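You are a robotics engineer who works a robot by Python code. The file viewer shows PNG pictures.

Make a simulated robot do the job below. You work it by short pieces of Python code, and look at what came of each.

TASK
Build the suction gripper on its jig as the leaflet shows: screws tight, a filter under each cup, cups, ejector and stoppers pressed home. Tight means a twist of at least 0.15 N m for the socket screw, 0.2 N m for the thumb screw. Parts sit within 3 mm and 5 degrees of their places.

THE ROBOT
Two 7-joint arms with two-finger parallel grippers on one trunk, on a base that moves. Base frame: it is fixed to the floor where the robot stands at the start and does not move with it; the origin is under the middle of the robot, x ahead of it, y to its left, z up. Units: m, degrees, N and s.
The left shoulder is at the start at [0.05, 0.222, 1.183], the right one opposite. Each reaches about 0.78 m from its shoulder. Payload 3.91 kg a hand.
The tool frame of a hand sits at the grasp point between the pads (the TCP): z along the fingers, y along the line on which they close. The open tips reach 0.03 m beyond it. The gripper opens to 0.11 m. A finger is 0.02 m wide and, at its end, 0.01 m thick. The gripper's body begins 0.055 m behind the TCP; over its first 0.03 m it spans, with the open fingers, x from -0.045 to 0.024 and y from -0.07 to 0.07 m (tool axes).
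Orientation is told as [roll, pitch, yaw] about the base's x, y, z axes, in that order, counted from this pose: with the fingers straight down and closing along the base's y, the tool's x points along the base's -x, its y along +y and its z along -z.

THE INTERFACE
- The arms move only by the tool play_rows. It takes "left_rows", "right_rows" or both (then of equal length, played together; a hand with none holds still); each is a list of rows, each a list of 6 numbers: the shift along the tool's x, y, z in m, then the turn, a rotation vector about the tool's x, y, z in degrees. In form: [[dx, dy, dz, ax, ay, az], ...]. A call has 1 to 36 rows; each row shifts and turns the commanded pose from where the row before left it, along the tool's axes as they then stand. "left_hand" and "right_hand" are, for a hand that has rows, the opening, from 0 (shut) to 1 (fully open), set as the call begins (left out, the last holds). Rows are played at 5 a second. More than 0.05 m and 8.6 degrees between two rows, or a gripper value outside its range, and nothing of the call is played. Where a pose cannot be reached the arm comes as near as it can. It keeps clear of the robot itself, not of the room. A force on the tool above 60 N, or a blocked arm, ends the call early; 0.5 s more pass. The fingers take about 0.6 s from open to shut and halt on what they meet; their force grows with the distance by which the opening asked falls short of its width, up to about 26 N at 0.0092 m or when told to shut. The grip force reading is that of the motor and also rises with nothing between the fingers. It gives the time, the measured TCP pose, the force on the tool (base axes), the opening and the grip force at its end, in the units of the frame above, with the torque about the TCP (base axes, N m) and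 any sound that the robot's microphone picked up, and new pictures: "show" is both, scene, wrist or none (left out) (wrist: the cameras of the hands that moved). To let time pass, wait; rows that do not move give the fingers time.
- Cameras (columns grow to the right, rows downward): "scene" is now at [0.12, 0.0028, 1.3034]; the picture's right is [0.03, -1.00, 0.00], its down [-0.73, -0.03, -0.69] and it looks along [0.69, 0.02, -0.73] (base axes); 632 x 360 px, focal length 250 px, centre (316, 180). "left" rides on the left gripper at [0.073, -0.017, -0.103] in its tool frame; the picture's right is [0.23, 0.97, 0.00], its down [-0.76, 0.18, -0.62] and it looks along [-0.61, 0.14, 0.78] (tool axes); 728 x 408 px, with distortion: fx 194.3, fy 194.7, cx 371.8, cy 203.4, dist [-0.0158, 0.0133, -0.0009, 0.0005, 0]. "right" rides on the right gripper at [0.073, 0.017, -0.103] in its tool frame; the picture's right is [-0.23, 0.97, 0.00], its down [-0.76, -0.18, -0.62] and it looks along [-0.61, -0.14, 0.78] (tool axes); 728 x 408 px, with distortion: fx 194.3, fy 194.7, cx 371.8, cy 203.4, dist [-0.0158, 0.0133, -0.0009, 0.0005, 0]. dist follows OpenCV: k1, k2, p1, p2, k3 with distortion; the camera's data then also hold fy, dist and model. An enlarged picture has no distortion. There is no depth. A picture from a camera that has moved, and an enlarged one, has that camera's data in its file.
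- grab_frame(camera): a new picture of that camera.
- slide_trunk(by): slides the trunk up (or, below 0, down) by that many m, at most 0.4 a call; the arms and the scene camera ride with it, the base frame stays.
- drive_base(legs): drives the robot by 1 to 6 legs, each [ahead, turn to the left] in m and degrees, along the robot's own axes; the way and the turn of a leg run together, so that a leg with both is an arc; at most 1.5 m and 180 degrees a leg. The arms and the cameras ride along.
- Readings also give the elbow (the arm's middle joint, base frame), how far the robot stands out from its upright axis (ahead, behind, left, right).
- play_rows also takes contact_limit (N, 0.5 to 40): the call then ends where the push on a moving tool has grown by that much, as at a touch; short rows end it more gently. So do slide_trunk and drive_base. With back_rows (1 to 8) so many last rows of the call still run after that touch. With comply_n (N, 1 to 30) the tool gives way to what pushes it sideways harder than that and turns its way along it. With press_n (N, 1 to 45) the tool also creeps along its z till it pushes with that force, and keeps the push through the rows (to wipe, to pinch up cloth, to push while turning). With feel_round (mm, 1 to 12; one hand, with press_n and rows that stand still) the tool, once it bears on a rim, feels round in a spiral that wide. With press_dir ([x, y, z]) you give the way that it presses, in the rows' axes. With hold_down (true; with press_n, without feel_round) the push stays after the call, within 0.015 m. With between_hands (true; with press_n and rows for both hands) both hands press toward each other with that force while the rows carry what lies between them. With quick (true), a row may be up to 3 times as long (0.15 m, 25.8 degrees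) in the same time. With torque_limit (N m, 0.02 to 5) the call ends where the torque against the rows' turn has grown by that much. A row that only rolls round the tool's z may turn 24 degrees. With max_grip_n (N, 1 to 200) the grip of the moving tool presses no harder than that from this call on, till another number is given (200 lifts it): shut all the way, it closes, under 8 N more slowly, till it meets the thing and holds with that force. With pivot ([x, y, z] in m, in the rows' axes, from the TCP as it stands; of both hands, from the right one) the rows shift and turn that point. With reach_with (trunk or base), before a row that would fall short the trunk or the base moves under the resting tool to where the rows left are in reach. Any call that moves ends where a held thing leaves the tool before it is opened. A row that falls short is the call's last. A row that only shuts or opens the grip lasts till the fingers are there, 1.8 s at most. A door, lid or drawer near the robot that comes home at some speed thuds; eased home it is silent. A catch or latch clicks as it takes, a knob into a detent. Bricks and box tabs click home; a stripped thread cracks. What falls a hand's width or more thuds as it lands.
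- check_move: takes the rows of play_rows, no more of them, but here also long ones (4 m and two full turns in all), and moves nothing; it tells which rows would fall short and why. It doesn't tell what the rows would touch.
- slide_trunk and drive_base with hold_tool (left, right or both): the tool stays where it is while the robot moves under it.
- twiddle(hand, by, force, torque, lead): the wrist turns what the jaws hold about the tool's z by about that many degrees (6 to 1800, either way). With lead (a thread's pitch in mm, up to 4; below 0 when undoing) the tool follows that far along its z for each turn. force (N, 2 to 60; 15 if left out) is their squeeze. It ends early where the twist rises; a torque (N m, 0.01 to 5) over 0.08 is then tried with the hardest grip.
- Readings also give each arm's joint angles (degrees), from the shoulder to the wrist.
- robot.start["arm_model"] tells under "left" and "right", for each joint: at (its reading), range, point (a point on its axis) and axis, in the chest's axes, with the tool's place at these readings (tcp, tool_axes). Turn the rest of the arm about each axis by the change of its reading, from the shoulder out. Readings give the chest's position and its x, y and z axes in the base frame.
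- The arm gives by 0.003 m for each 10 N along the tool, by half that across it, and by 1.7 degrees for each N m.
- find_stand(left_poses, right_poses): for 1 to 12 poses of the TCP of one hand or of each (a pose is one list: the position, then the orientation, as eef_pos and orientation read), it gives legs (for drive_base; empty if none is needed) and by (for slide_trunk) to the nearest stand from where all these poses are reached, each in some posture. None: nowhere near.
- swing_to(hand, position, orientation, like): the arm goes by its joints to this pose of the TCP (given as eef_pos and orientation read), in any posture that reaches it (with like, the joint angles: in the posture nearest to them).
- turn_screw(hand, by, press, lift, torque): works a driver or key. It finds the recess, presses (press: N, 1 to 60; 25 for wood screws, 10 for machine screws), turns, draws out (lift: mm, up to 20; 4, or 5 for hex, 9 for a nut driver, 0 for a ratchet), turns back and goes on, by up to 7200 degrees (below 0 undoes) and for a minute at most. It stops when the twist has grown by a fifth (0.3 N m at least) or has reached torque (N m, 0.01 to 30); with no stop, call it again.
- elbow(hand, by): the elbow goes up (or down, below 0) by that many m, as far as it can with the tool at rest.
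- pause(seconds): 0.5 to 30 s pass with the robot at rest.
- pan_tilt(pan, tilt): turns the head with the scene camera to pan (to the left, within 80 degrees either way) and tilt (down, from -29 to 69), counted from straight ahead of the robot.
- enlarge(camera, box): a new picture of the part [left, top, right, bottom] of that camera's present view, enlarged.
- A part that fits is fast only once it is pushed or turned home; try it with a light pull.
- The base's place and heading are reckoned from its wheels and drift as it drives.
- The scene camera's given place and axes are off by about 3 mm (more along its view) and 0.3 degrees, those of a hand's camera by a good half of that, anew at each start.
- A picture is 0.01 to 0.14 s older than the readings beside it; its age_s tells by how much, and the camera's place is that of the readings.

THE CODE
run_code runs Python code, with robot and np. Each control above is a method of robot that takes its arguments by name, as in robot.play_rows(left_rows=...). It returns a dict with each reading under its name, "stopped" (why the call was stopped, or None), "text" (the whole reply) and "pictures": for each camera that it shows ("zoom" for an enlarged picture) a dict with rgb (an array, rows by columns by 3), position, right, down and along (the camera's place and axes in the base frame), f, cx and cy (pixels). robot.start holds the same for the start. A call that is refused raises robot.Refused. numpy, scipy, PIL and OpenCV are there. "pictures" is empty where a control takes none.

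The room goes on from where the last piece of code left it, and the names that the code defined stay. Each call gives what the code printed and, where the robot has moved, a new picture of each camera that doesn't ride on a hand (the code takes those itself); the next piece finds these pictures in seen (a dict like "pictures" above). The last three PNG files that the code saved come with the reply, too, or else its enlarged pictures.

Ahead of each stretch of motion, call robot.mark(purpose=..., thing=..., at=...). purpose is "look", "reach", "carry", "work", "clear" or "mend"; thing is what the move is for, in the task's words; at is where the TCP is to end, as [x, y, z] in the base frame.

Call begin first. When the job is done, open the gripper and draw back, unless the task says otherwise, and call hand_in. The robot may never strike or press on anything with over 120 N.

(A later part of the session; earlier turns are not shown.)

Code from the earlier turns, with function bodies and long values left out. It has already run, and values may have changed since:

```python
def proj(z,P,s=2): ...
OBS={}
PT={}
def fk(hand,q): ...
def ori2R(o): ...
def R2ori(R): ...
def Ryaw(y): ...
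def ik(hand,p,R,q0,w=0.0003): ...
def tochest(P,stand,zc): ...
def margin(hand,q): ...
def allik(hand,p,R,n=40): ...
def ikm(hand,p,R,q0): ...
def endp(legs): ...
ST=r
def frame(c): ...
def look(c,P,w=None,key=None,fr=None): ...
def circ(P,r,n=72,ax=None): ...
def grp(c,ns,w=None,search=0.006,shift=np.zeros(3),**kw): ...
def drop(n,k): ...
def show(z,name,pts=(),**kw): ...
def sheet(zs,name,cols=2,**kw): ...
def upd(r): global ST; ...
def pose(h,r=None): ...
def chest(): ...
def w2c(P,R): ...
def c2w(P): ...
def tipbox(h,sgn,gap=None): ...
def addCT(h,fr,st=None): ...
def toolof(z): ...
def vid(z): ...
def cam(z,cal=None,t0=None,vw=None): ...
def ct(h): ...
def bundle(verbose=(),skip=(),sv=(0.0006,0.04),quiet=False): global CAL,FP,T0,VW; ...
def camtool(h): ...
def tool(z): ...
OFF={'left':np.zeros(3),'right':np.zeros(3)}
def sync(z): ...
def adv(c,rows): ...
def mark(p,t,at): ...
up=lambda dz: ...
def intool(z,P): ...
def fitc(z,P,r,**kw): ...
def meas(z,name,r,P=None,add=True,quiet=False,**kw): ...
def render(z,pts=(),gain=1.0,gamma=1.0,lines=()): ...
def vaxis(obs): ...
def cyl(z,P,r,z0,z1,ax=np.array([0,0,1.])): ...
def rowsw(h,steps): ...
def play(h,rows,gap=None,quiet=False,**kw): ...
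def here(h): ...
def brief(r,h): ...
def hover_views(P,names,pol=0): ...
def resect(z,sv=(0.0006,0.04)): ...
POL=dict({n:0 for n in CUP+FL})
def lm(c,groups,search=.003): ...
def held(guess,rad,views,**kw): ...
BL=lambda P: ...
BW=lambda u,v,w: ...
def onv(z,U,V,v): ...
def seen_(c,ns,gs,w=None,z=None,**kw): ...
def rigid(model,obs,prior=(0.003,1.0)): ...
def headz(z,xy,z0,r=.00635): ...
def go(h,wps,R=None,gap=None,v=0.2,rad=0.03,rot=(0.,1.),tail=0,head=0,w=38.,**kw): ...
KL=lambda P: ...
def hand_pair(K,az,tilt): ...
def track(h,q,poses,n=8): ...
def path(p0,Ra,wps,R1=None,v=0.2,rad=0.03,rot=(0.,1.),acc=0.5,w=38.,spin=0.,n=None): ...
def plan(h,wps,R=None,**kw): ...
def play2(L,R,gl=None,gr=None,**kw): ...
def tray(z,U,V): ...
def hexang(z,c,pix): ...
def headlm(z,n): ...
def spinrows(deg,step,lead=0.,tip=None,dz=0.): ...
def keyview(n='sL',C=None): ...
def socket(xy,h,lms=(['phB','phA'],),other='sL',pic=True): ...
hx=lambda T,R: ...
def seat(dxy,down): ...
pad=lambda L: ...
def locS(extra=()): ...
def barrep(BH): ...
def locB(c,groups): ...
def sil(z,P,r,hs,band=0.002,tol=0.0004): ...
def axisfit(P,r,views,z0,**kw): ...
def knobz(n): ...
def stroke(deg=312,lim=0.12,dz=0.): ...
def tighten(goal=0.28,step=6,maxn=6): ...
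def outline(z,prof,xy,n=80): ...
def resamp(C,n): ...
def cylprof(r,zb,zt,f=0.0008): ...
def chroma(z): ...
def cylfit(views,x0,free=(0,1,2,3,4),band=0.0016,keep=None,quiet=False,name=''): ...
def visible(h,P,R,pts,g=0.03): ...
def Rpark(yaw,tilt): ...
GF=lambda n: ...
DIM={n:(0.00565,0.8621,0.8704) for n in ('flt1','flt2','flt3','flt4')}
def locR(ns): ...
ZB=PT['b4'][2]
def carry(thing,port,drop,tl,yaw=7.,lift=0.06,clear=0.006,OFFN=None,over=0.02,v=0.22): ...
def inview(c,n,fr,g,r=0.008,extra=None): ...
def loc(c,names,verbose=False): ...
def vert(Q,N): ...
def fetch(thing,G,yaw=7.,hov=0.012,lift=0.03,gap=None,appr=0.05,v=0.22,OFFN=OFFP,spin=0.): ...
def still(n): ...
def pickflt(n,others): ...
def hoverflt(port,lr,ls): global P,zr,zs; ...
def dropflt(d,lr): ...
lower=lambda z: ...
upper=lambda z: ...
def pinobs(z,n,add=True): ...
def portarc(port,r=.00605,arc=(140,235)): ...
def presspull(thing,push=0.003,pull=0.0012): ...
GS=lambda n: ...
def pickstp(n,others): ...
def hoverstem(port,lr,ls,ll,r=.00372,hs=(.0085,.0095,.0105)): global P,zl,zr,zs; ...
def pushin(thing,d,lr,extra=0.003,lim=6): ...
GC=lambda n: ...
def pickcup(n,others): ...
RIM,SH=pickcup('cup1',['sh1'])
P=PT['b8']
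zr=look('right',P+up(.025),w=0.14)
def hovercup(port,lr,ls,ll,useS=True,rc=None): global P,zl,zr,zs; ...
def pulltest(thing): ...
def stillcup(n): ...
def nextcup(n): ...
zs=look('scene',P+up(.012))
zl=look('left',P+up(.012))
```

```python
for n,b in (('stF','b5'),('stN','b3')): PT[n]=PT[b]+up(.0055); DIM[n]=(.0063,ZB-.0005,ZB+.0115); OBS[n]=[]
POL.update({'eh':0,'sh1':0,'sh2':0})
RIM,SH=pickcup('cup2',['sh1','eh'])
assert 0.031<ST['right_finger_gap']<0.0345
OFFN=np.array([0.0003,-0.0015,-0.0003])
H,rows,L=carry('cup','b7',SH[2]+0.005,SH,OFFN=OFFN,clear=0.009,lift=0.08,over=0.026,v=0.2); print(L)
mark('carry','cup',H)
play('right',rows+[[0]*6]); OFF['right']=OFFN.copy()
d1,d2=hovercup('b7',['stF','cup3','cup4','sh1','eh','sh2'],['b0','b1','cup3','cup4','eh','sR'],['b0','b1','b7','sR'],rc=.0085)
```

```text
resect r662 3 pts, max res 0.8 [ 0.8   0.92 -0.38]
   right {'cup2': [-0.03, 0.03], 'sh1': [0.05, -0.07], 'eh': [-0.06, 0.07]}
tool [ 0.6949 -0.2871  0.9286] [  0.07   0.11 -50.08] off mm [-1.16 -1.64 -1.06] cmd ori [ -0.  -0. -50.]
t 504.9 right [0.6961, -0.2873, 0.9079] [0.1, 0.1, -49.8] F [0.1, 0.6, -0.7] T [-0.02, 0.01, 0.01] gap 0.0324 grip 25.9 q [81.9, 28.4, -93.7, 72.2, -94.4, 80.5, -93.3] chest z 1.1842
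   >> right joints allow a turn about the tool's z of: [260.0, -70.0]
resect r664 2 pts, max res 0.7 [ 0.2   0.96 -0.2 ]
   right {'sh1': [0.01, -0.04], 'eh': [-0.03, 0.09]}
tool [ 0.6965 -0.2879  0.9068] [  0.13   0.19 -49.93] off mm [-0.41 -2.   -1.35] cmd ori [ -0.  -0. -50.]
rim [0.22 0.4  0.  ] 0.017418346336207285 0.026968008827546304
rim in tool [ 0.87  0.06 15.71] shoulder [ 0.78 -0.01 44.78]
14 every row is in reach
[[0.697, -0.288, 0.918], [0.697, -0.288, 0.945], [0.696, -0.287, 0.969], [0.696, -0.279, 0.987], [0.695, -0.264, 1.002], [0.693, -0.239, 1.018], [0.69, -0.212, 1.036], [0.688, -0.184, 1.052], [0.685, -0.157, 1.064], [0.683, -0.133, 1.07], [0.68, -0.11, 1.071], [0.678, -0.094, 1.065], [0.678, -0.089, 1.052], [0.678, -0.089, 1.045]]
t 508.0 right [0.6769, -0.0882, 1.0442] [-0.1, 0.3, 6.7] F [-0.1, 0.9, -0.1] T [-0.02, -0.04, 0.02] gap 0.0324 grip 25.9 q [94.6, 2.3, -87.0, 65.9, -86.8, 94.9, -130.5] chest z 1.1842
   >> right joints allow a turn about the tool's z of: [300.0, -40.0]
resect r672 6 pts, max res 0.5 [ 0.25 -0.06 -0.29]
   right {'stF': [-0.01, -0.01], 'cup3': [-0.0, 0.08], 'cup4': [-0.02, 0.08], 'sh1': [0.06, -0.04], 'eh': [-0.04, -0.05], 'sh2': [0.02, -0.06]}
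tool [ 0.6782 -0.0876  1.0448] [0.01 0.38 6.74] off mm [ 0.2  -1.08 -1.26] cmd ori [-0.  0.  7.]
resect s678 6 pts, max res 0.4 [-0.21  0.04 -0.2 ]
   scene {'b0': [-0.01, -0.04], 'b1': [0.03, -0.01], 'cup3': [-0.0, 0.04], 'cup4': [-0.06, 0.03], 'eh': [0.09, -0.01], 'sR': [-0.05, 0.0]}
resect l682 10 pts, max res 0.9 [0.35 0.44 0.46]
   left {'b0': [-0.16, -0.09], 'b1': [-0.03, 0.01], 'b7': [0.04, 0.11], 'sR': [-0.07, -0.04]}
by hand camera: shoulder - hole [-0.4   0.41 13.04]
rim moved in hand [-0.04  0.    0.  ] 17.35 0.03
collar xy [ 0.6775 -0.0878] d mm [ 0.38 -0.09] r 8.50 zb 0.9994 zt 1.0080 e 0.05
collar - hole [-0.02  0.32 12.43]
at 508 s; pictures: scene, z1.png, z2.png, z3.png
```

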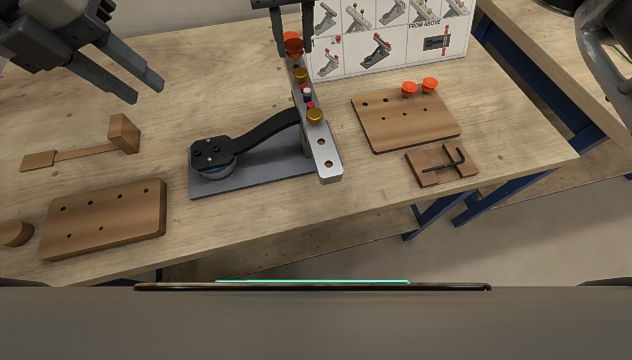

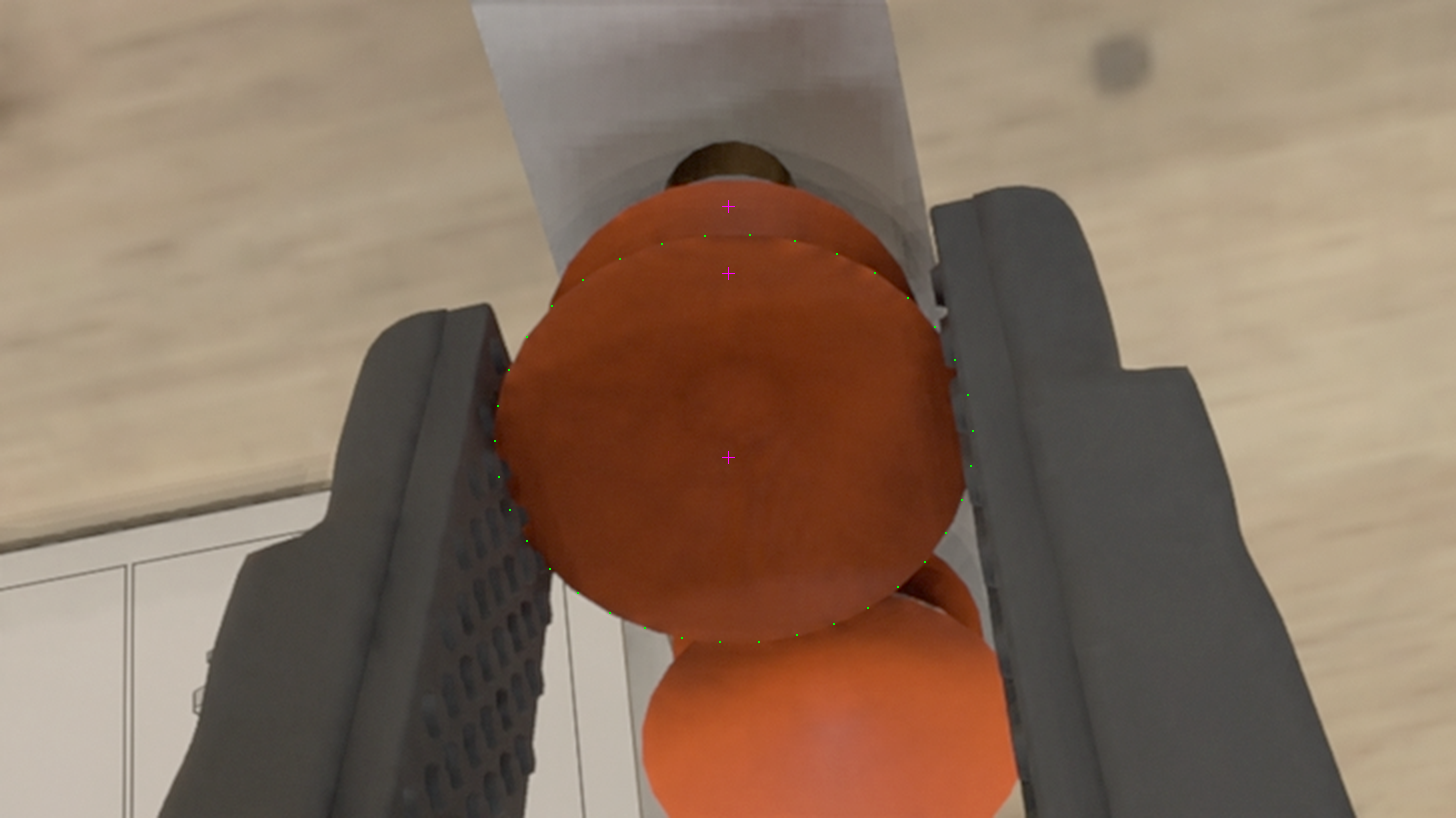

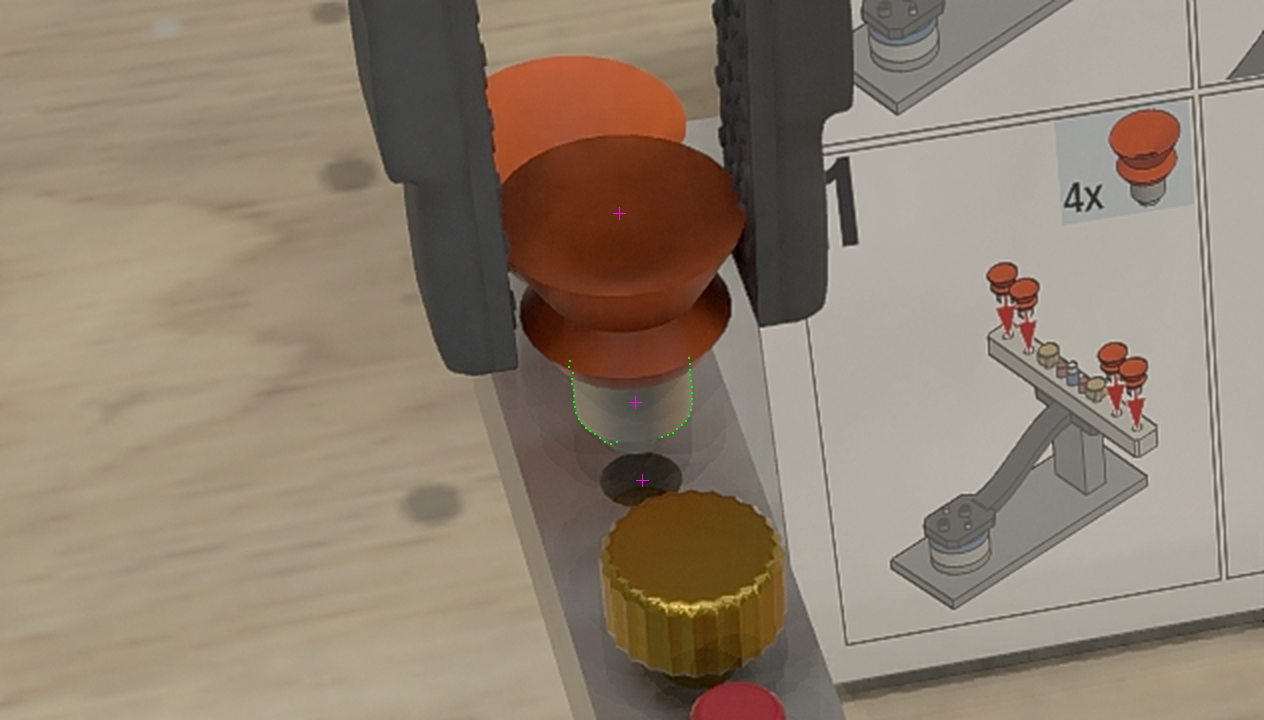

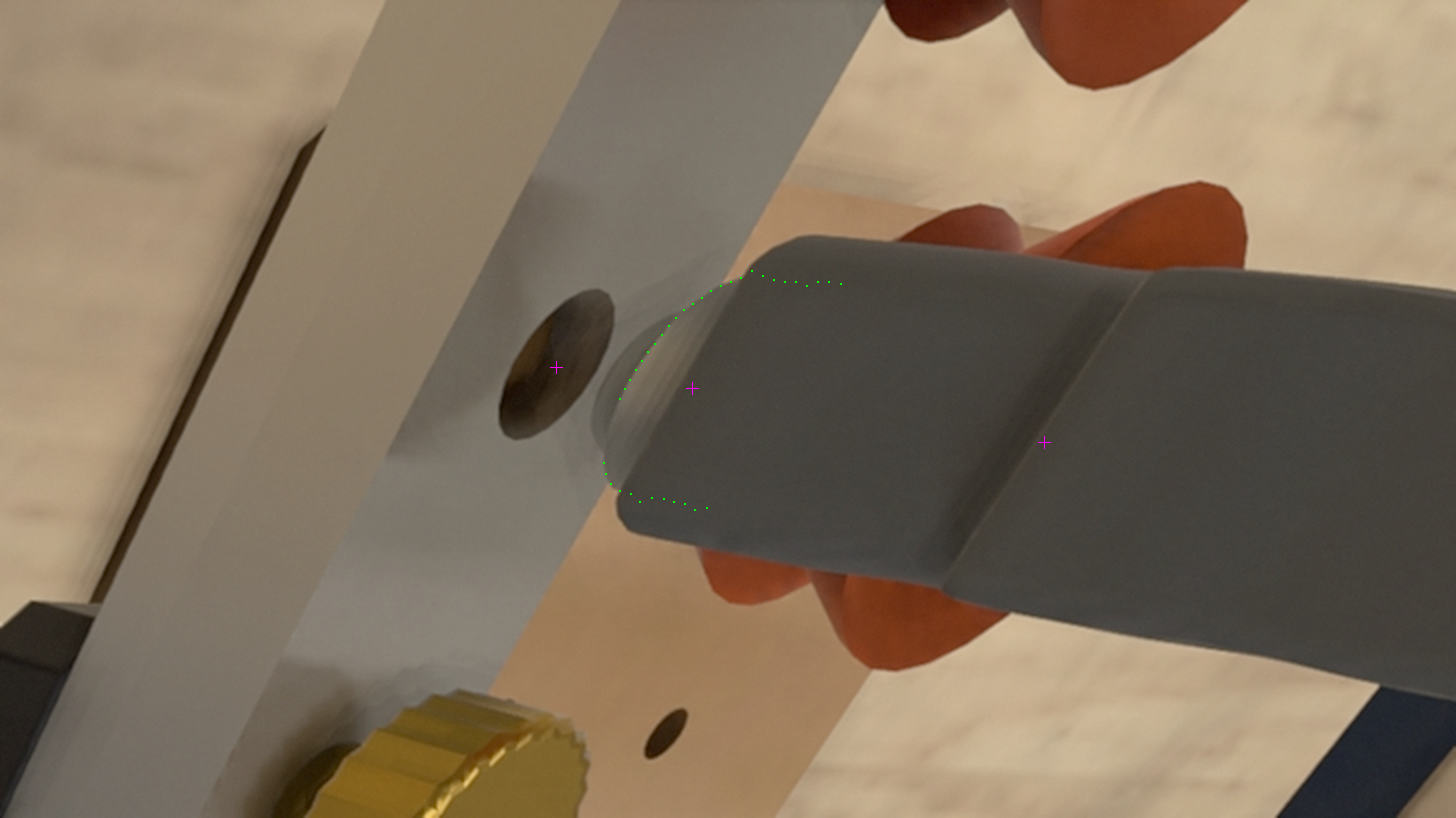

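```python
r,e=pushin('cup',np.array([-.00015,.00025,0.0127]),['stF','cup3','cup4','sh1','eh','sh2'],extra=0.0032,lim=7)
assert 'snap' in r['text'] and e[2]<0.0008
assert pulltest('cup')
nextcup('cup3')
zl=look('left',P+up(.012)); show(zl,'z3.png',[P,P+up(.029)],gamma=.7)
```

```text
t 510.2 right [0.6776, -0.0876, 1.0307] [-0.1, 0.2, 6.7] F [-0.4, 0.9, -0.2] T [0.0, -0.07, -0.01] gap 0.0324 grip 26.3 q [93.4, 2.5, -87.7, 66.4, -87.6, 93.7, -130.2] chest z 1.1841
   >> right joints allow a turn about the tool's z of: [300.0, -40.0] | heard: snap | stopped in row 7 (right hand): the force on the tool changed by as much as was asked; the commanded pose now lies on the row's line, as far along as the tool got
resect r691 6 pts, max res 0.7 [-0.42 -0.03 -0.05]
   right {'stF': [-0.06, -0.0], 'cup3': [0.04, 0.08], 'cup4': [0.02, 0.0], 'sh1': [0.01, -0.01], 'eh': [0.01, -0.04], 'sh2': [0.03, -0.06]}
tool [ 0.6782 -0.0878  1.0323] [0.03 0.25 6.67] off mm [ 0.06 -1.05  0.34] cmd ori [-0.  0.  7.]
shoulder - hole [-0.29  0.21  0.53]
pull 1.5 mm: F [-2.7, -0.1, -5.0] rose 0.0 mm []
cup3 [-0.    0.06  0.  ]
14 every row is in reach
t 515.3 right [0.701, -0.3368, 0.9299] [-0.1, 0.2, -50.2] F [0.9, -0.9, -0.1] T [-0.02, 0.02, -0.02] gap 0.0472 grip 0.1 q [83.1, 33.1, -91.0, 70.3, -93.6, 83.8, -100.0] chest z 1.1842
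   >> right joints allow a turn about the tool's z of: [270.0, -70.0]
at 515 s; pictures: scene, z2.png, z3.png
```

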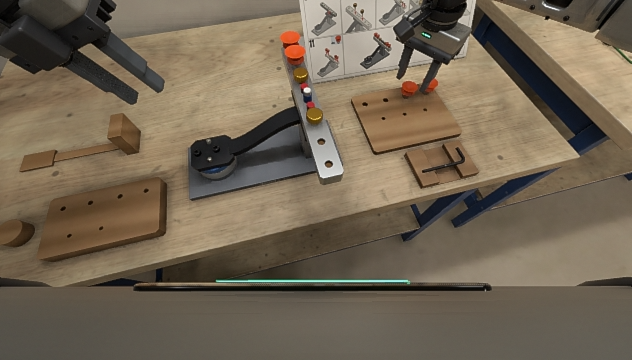

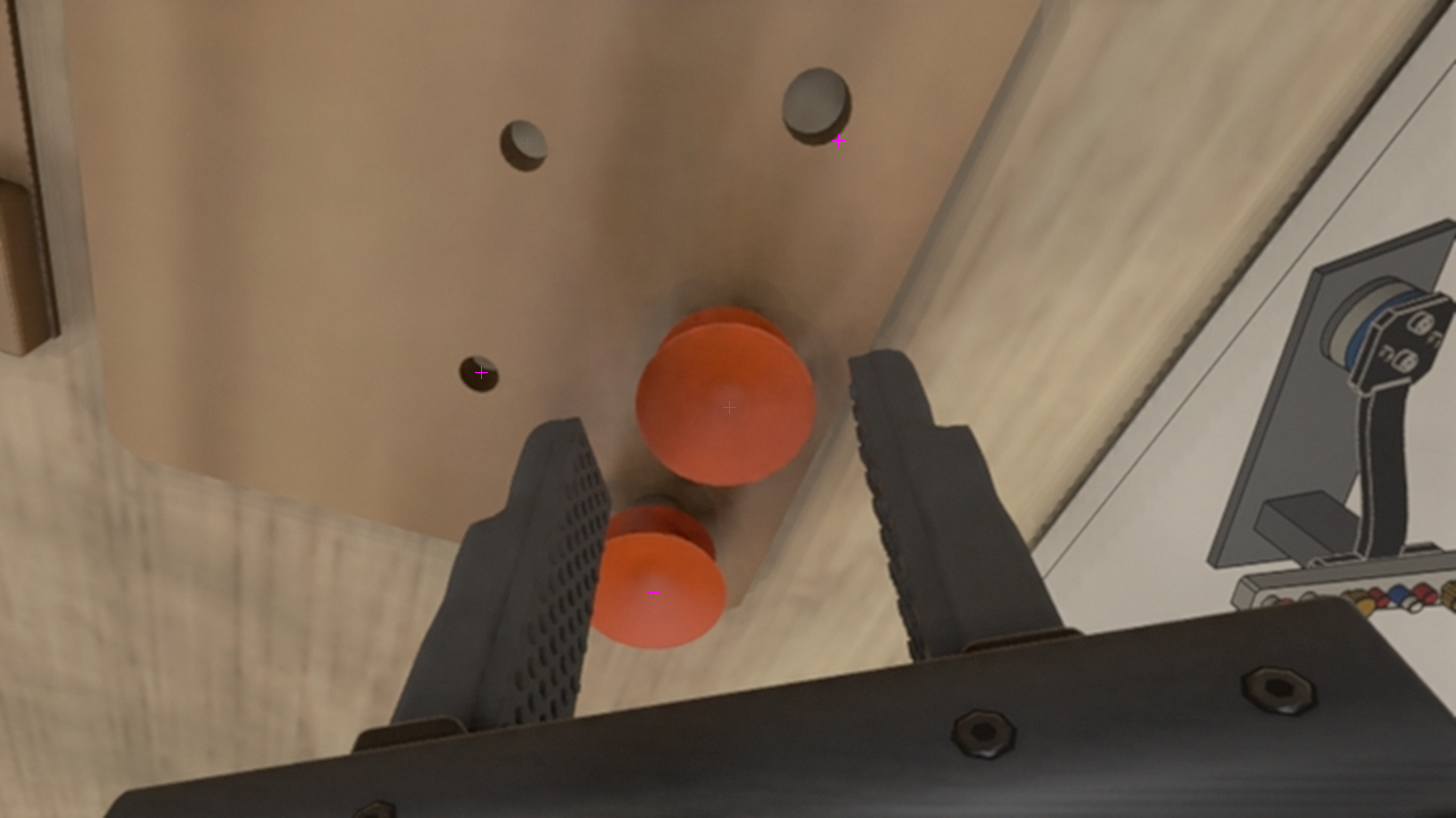

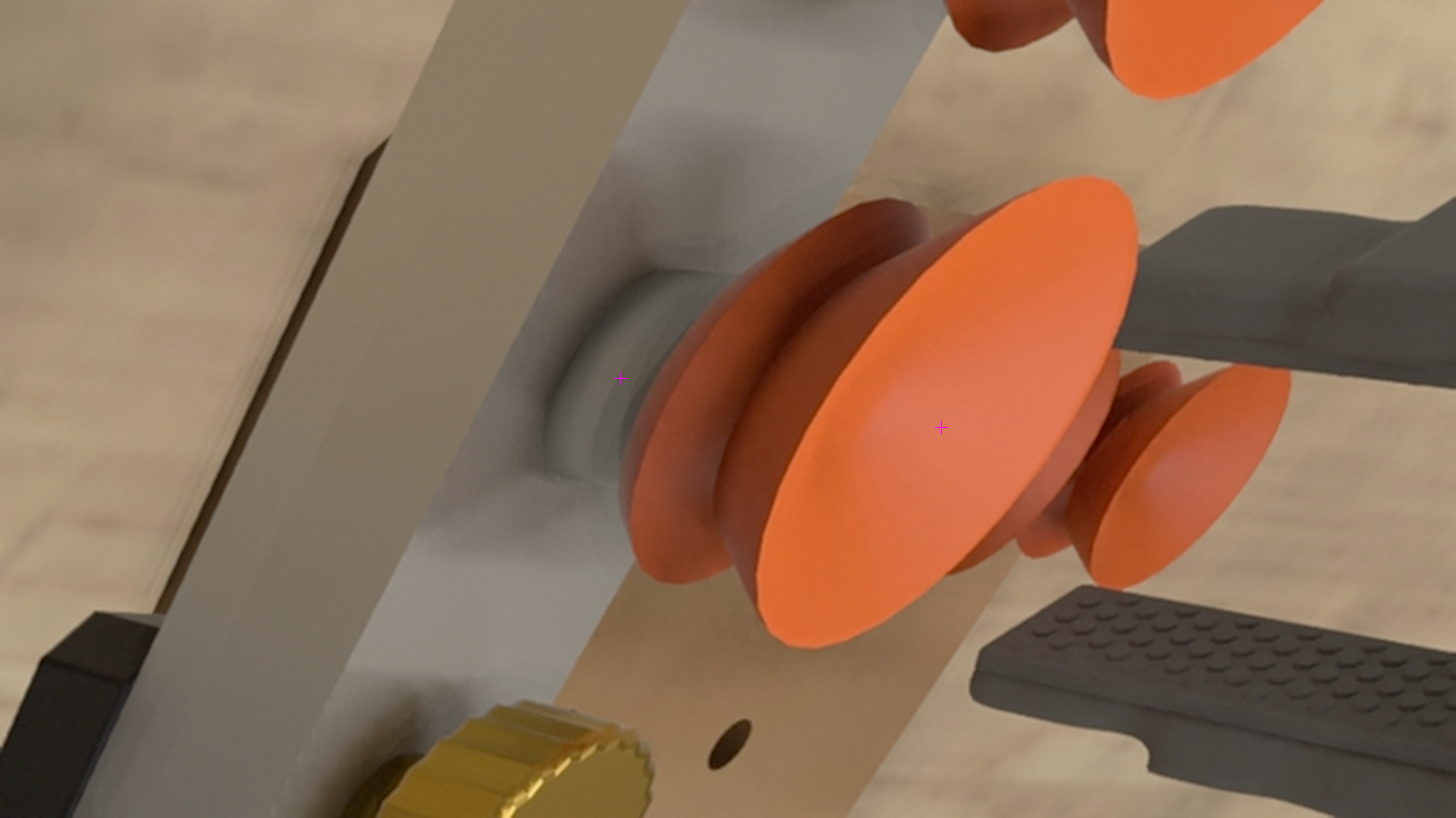

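```python
RIM,SH=pickcup('cup3',['sh2','eh'])
assert 0.031<ST['right_finger_gap']<0.0345
OFFN=np.array([0.0001,-0.0009,-0.0003])
H,rows,L=carry('cup','b1',SH[2]+0.005,SH,OFFN=OFFN,clear=0.009,lift=0.08,over=0.026,v=0.22); print(L)
mark('carry','cup',H)
play('right',rows+[[0]*6]); OFF['right']=OFFN.copy()
d1,d2=hovercup('b1',['b0','sh1','eh','sh2','sR','sL'],['b0','cup4','eh','sh2','sR','phB'],['b0','b1','sR'],rc=.0085,useS=False)
```

```text
resect r697 3 pts, max res 0.4 [ 0.71 -0.34 -0.26]
   right {'cup3': [-0.03, 0.05], 'sh2': [0.03, -0.03], 'eh': [-0.02, -0.04]}
tool [ 0.7015 -0.3377  0.93  ] [ -0.12   0.26 -50.11] off mm [-0.46 -2.53  0.32] cmd ori [ -0.  -0. -50.]
t 516.7 right [0.7011, -0.3363, 0.9062] [-0.1, 0.2, -50.1] F [-0.8, 0.8, 0.7] T [0.02, -0.03, -0.01] gap 0.0325 grip 25.9 q [80.9, 32.4, -91.6, 69.0, -94.7, 81.3, -100.4] chest z 1.1842
   >> right joints allow a turn about the tool's z of: [270.0, -70.0]
resect r699 2 pts, max res 0.5 [0.13 0.42 0.54]
   right {'sh2': [0.02, -0.04], 'eh': [-0.02, 0.04]}
tool [ 0.7014 -0.3366  0.9074] [ -0.1    0.27 -50.15] off mm [-0.76 -1.97  0.66] cmd ori [ -0.  -0. -50.]
rim [ 0.15 -0.06  0.  ] 0.017518801427696882 0.03507702541910713
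rim in tool [-0.85 -0.03 16.34] shoulder [-0.99  0.02 45.41]
16 every row is in reach
[[0.701, -0.337, 0.918], [0.701, -0.337, 0.946], [0.7, -0.336, 0.97], [0.693, -0.329, 0.987], [0.678, -0.317, 0.998], [0.653, -0.295, 1.01], [0.623, -0.27, 1.024], [0.593, -0.245, 1.037], [0.563, -0.22, 1.051], [0.539, -0.198, 1.062], [0.522, -0.176, 1.069], [0.513, -0.154, 1.073], [0.509, -0.131, 1.073], [0.508, -0.116, 1.068], [0.507, -0.11, 1.055], [0.507, -0.11, 1.047]]
t 520.3 right [0.5064, -0.1084, 1.0488] [0.2, 0.2, 6.9] F [-0.3, 0.5, -0.3] T [0.01, 0.0, 0.0] gap 0.0325 grip 25.7 q [95.6, 18.2, -84.5, 114.0, -82.0, 94.4, -98.2] chest z 1.183
   >> right joints allow a turn about the tool's z of: [320.0, -70.0]
resect r707 6 pts, max res 0.9 [ 0.16  0.23 -0.28]
   right {'b0': [0.09, 0.02], 'sh1': [0.02, -0.01], 'eh': [-0.05, 0.02], 'sh2': [0.01, -0.06], 'sR': [-0.13, -0.15], 'sL': [-0.03, 0.07]}
tool [ 0.508  -0.1086  1.048 ] [0.09 0.25 6.88] off mm [ 0.27 -0.65  1.34] cmd ori [-0.  0.  7.]
resect s713 6 pts, max res 0.9 [-0.37  0.04 -0.02]
   scene {'b0': [-0.0, -0.04], 'cup4': [-0.05, 0.03], 'eh': [0.04, 0.01], 'sh2': [0.12, 0.01], 'sR': [-0.2, -0.15], 'phB': [0.1, 0.12]}
resect l716 8 pts, max res 0.9 [0.33 0.42 0.41]
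   left {'b0': [-0.06, -0.0], 'b1': [-0.01, -0.0], 'sR': [-0.07, -0.02]}
by hand camera: shoulder - hole [-0.04  0.29 15.64]
rim moved in hand [-0.03  0.02  0.  ] 17.48 0.04
collar xy [ 0.5082 -0.1087] d mm [-0.51 -0.34] r 8.50 zb 1.0026 zt 1.0106 e 0.03
collar - hole [-0.54 -0.05 15.64]
at 520 s; pictures: scene, z1.png, z2.png, z3.png
```

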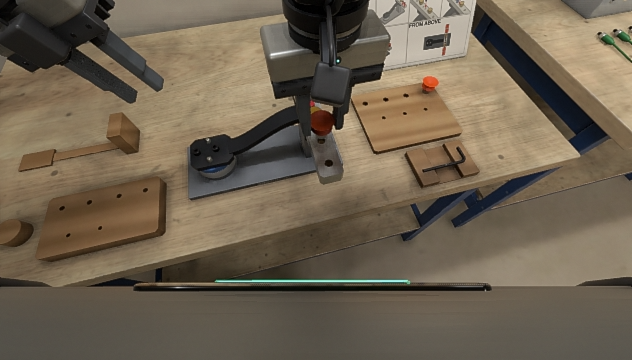

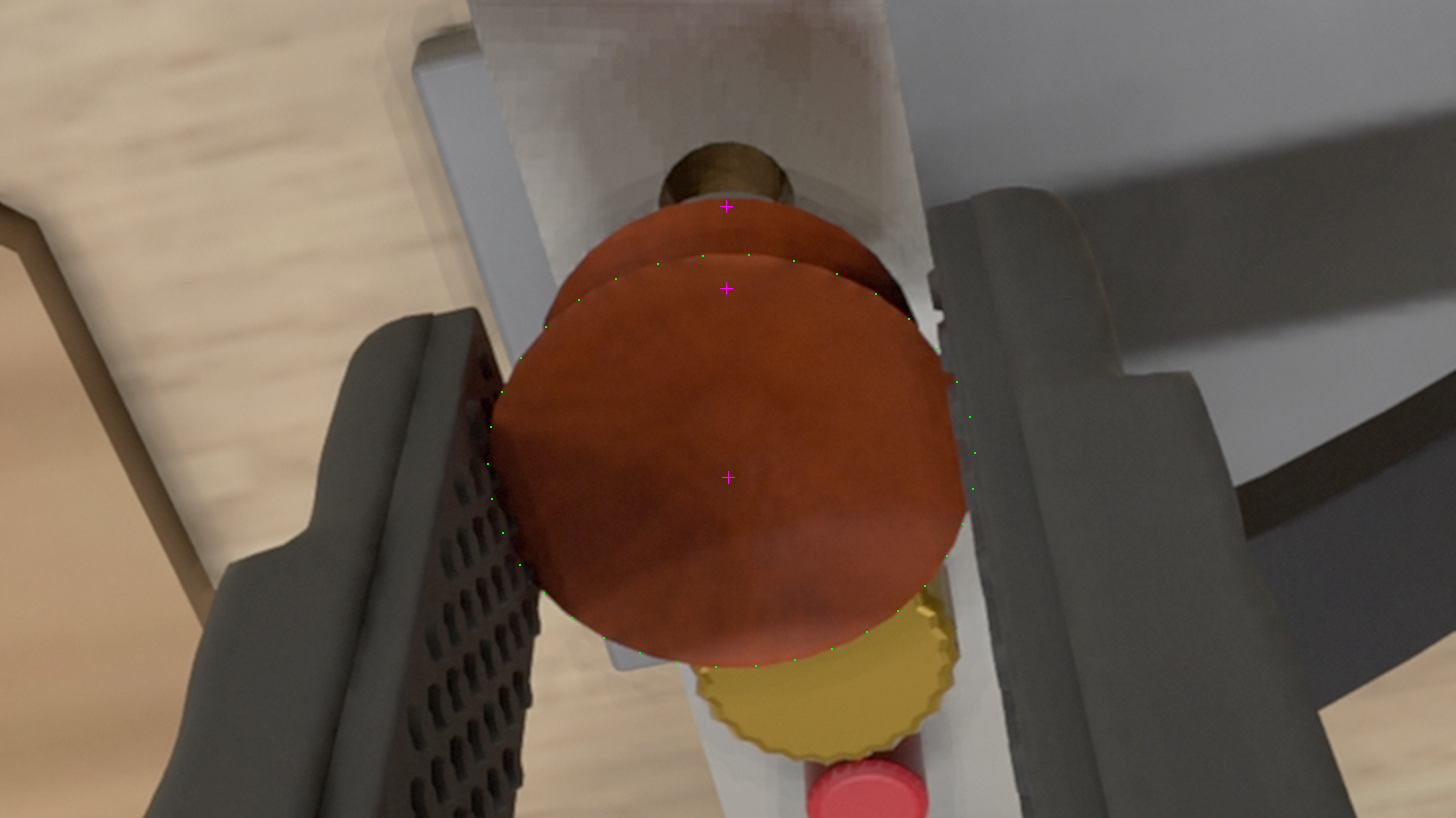

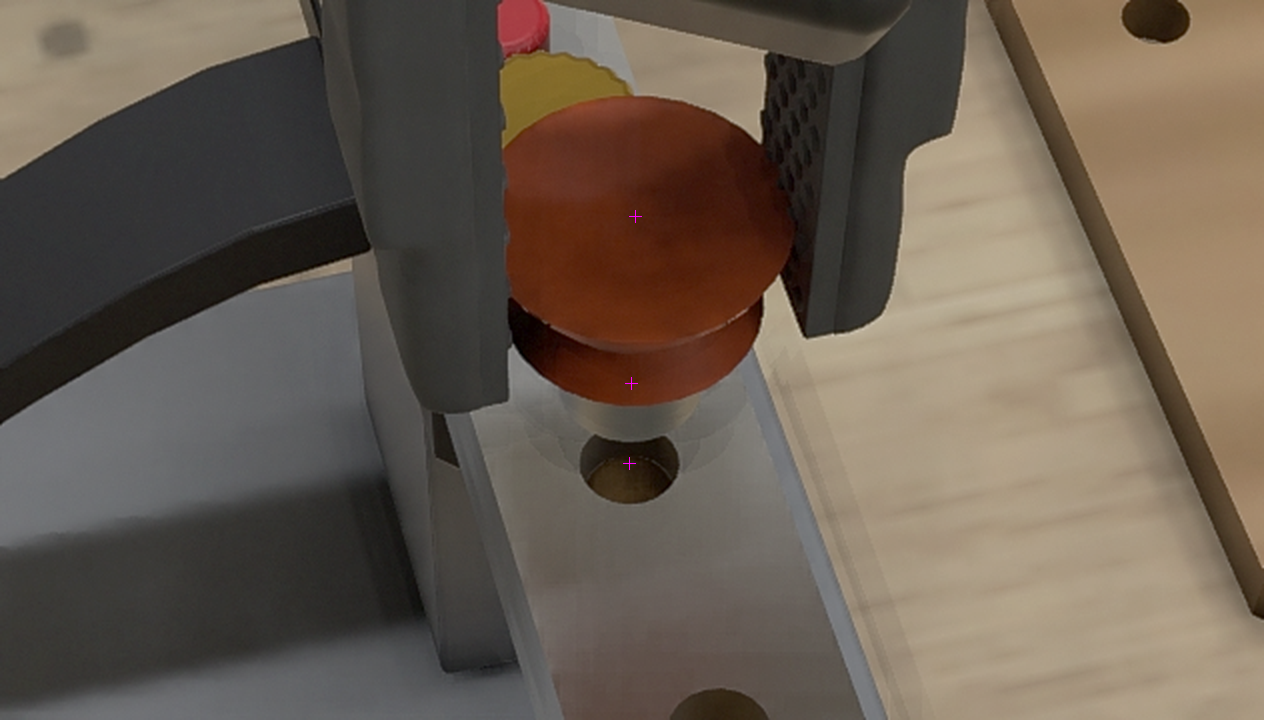

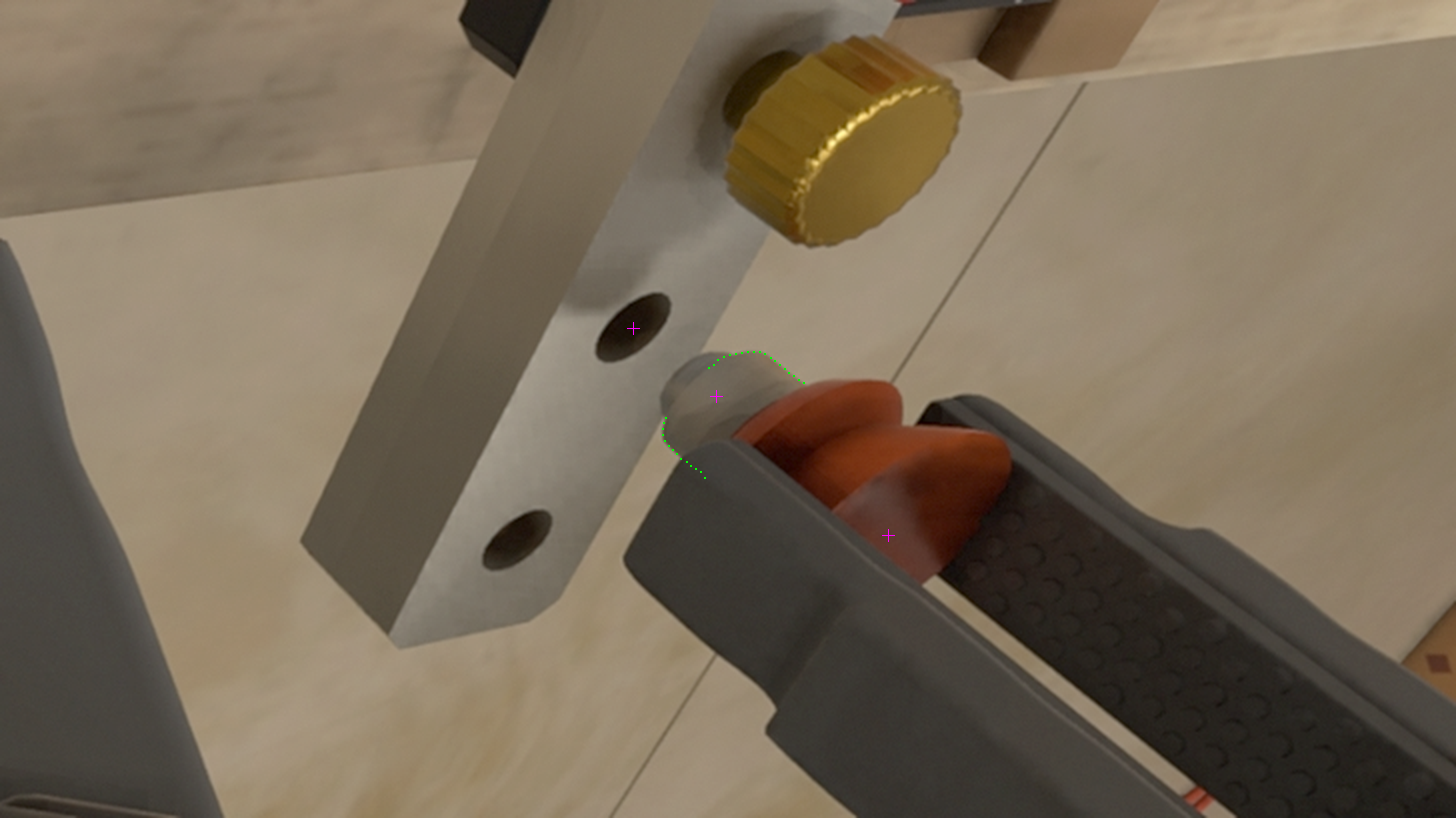

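```python
r,e=pushin('cup',np.array([-.00025,.00025,0.0156]),['b0','sh1','eh','sh2','sR','sL'],extra=0.003,lim=7)
assert 'snap' in r['text'] and e[2]<0.0009
assert pulltest('cup')
nextcup('cup4')
zl=look('left',P+up(.012)); show(zl,'z3.png',[P,P+up(.029)],gamma=.7)
```

```text
t 522.6 right [0.5073, -0.109, 1.033] [0.1, 0.2, 6.9] F [-0.8, 0.7, 0.2] T [-0.07, -0.02, -0.01] gap 0.0325 grip 25.4 q [94.0, 18.3, -86.0, 114.5, -84.2, 93.1, -98.0] chest z 1.1829
   >> right joints allow a turn about the tool's z of: [270.0, -70.0] | heard: snap | stopped in row 8 (right hand): the force on the tool changed by as much as was asked; the commanded pose now lies on the row's line, as far along as the tool got
resect r725 6 pts, max res 1.3 [-1.34  0.   -0.01]
   right {'b0': [0.13, -0.02], 'sh1': [0.02, -0.08], 'eh': [-0.11, 0.11], 'sh2': [-0.05, 0.0], 'sR': [-0.11, -0.03], 'sL': [-0.02, 0.05]}
tool [ 0.5084 -0.1088  1.0321] [0.05 0.24 6.85] off mm [ 0.47 -0.61  0.44] cmd ori [-0.  0.  7.]
shoulder - hole [ 0.42  0.05 -0.29]
pull 1.7 mm: F [-0.2, 0.8, -6.7] rose 0.1 mm []
cup4 [-0.05  0.08  0.  ]
16 every row is in reach
t 528.1 right [0.7064, -0.3866, 0.9288] [-0.2, 0.2, -49.9] F [0.3, 1.1, -0.6] T [-0.01, 0.01, -0.01] gap 0.0472 grip 0.1 q [82.4, 35.8, -89.3, 64.9, -93.9, 84.2, -108.3] chest z 1.1849
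   >> right joints allow a turn about the tool's z of: [280.0, -60.0]
at 528 s; pictures: scene, z2.png, z3.png
```

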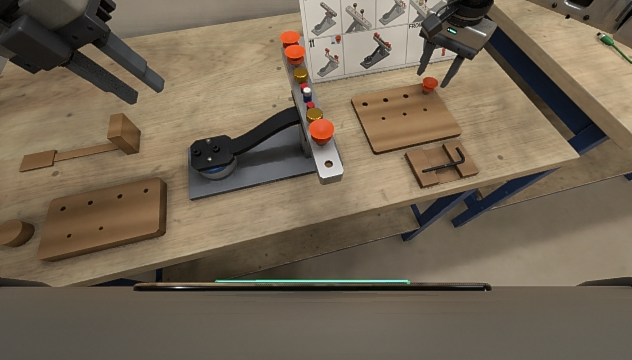

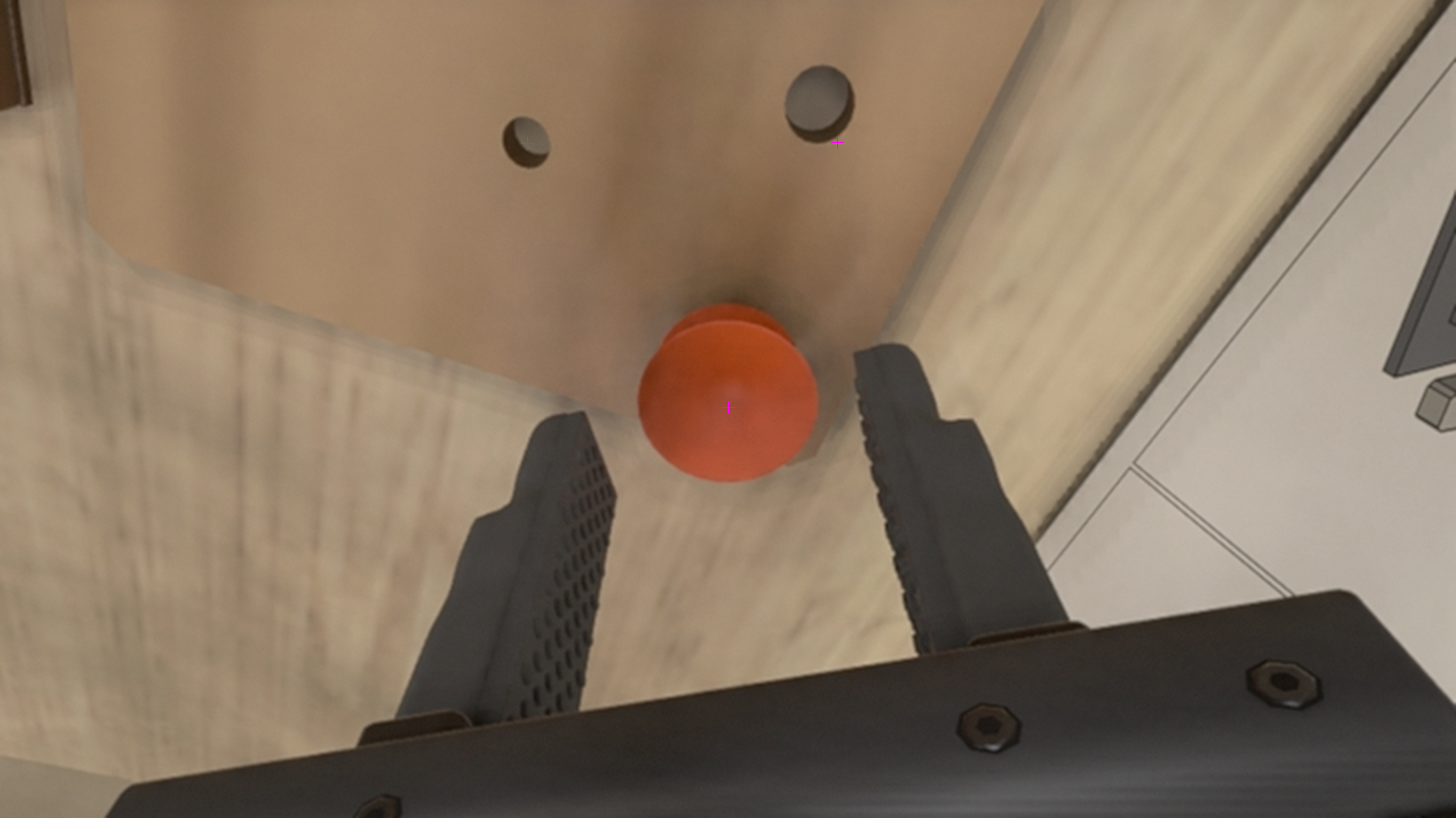

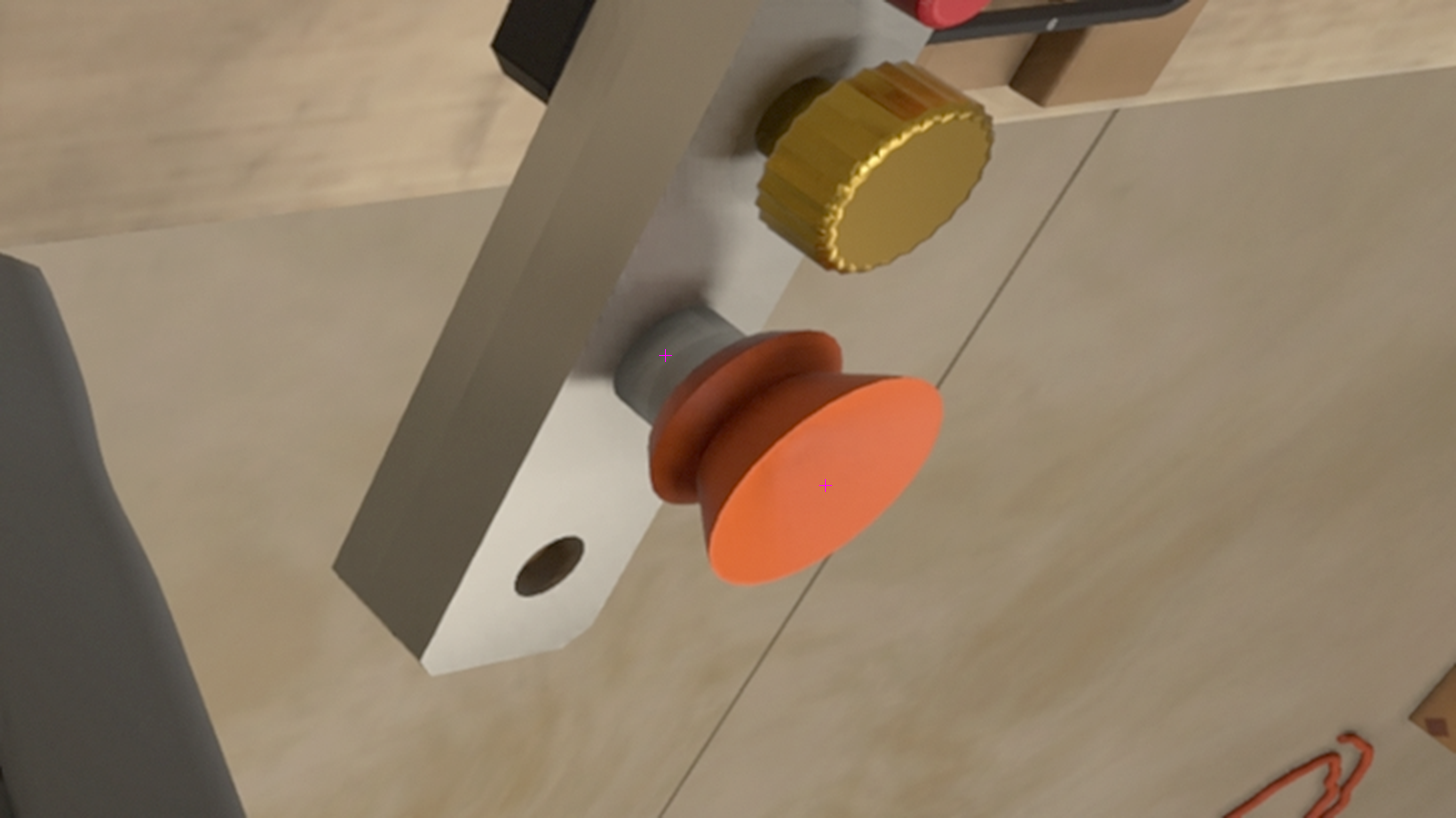

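```python
RIM,SH=pickcup('cup4',['sh2'])
assert 0.031<ST['right_finger_gap']<0.0345
OFFN=np.array([0.0003,-0.0006,0.0005])
H,rows,L=carry('cup','b0',SH[2]+0.005,SH,OFFN=OFFN,clear=0.009,lift=0.08,over=0.028,v=0.22); print(L)
mark('carry','cup',H)
play('right',rows+[[0]*6]); OFF['right']=OFFN.copy()
d1,d2=hovercup('b0',['sh1','eh','sh2','sR','sL'],['sh2','sR','sL','phB'],['b0','stN','sR'],rc=.0085,useS=False)
z=portarc('b0',arc=(135,240)); pr,Rr=tool(z); d1=pr+Rr@SH-P; print(d1*1000)
```

```text
resect r730 2 pts, max res 0.5 [ 0.22  0.26 -0.36]
   right {'cup4': [-0.04, 0.05], 'sh2': [0.01, -0.04]}
tool [ 0.7078 -0.3866  0.9296] [ -0.18   0.2  -49.96] off mm [-0.18 -1.83 -0.03] cmd ori [ -0.  -0. -50.]
t 530.1 right [0.7066, -0.3872, 0.907] [-0.2, 0.2, -49.9] F [0.5, 0.6, 0.3] T [-0.03, 0.04, -0.01] gap 0.0326 grip 26.2 q [80.2, 35.2, -89.8, 63.7, -94.7, 81.8, -108.8] chest z 1.1849
   >> right joints allow a turn about the tool's z of: [280.0, -60.0]
resect r731 1 pts, max res 0.2 [0.04 0.64 0.29]
   right {'sh2': [-0.01, 0.02]}
tool [ 0.7073 -0.3867  0.9074] [ -0.21   0.12 -50.02] off mm [-0.53 -1.76  0.28] cmd ori [ -0.  -0. -50.]
rim [-0.21 -0.13  0.  ] 0.01746733784888911 0.03496020590422139
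rim in tool [-0.29  0.03 16.31] shoulder [-0.35  0.14 45.39]
17 every row is in reach
[[0.707, -0.387, 0.918], [0.707, -0.387, 0.946], [0.706, -0.385, 0.971], [0.697, -0.378, 0.988], [0.68, -0.363, 0.997], [0.653, -0.339, 1.008], [0.622, -0.312, 1.019], [0.592, -0.286, 1.031], [0.562, -0.259, 1.042], [0.531, -0.232, 1.053], [0.504, -0.208, 1.064], [0.485, -0.184, 1.07], [0.474, -0.16, 1.074], [0.47, -0.135, 1.074], [0.469, -0.12, 1.068], [0.468, -0.115, 1.053], [0.468, -0.115, 1.046]]
t 533.8 right [0.4671, -0.1137, 1.0462] [0.0, -0.1, 6.6] F [-0.5, 0.6, 0.1] T [-0.02, -0.01, 0.0] gap 0.0326 grip 25.5 q [96.0, 19.5, -83.7, 122.4, -80.7, 93.9, -90.9] chest z 1.1812
   >> right joints allow a turn about the tool's z of: [310.0, -80.0]
resect r738 5 pts, max res 1.0 [-0.05 -0.06  0.04]
   right {'sh1': [0.14, -0.12], 'eh': [-0.03, 0.09], 'sh2': [0.09, -0.01], 'sR': [-0.07, -0.15], 'sL': [-0.05, 0.09]}
tool [ 0.4697 -0.1139  1.0462] [0.03 0.02 6.66] off mm [ 1.3  -0.82  0.35] cmd ori [-0.  0.  7.]
resect s742 4 pts, max res 1.0 [-0.35  0.05  0.01]
   scene {'sh2': [0.13, 0.03], 'sR': [-0.16, -0.11], 'sL': [-0.04, -0.12], 'phB': [0.1, 0.17]}
resect l745 13 pts, max res 1.9 [0.3  0.37 0.5 ]
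   left {'b0': [0.03, 0.16], 'stN': [-0.09, -0.48], 'sR': [-0.11, -0.03]}
by hand camera: shoulder - hole [ 0.98 -0.2  13.85]
rim moved in hand [ 0.01 -0.    0.  ] 17.46 0.04
collar xy [ 0.4699 -0.1139] d mm [-0.17 -0.24] r 8.50 zb 1.0008 zt 1.0088 e 0.06
collar - hole [ 0.81 -0.44 13.85]
port arc [-0.1   0.16  0.  ] 0.01
resect r749 6 pts, max res 1.2 [-0.21  0.05  0.04]
[ 1.008  -0.3142 13.9058]
at 534 s; pictures: scene, z1.png, z2.png, z3.png
```

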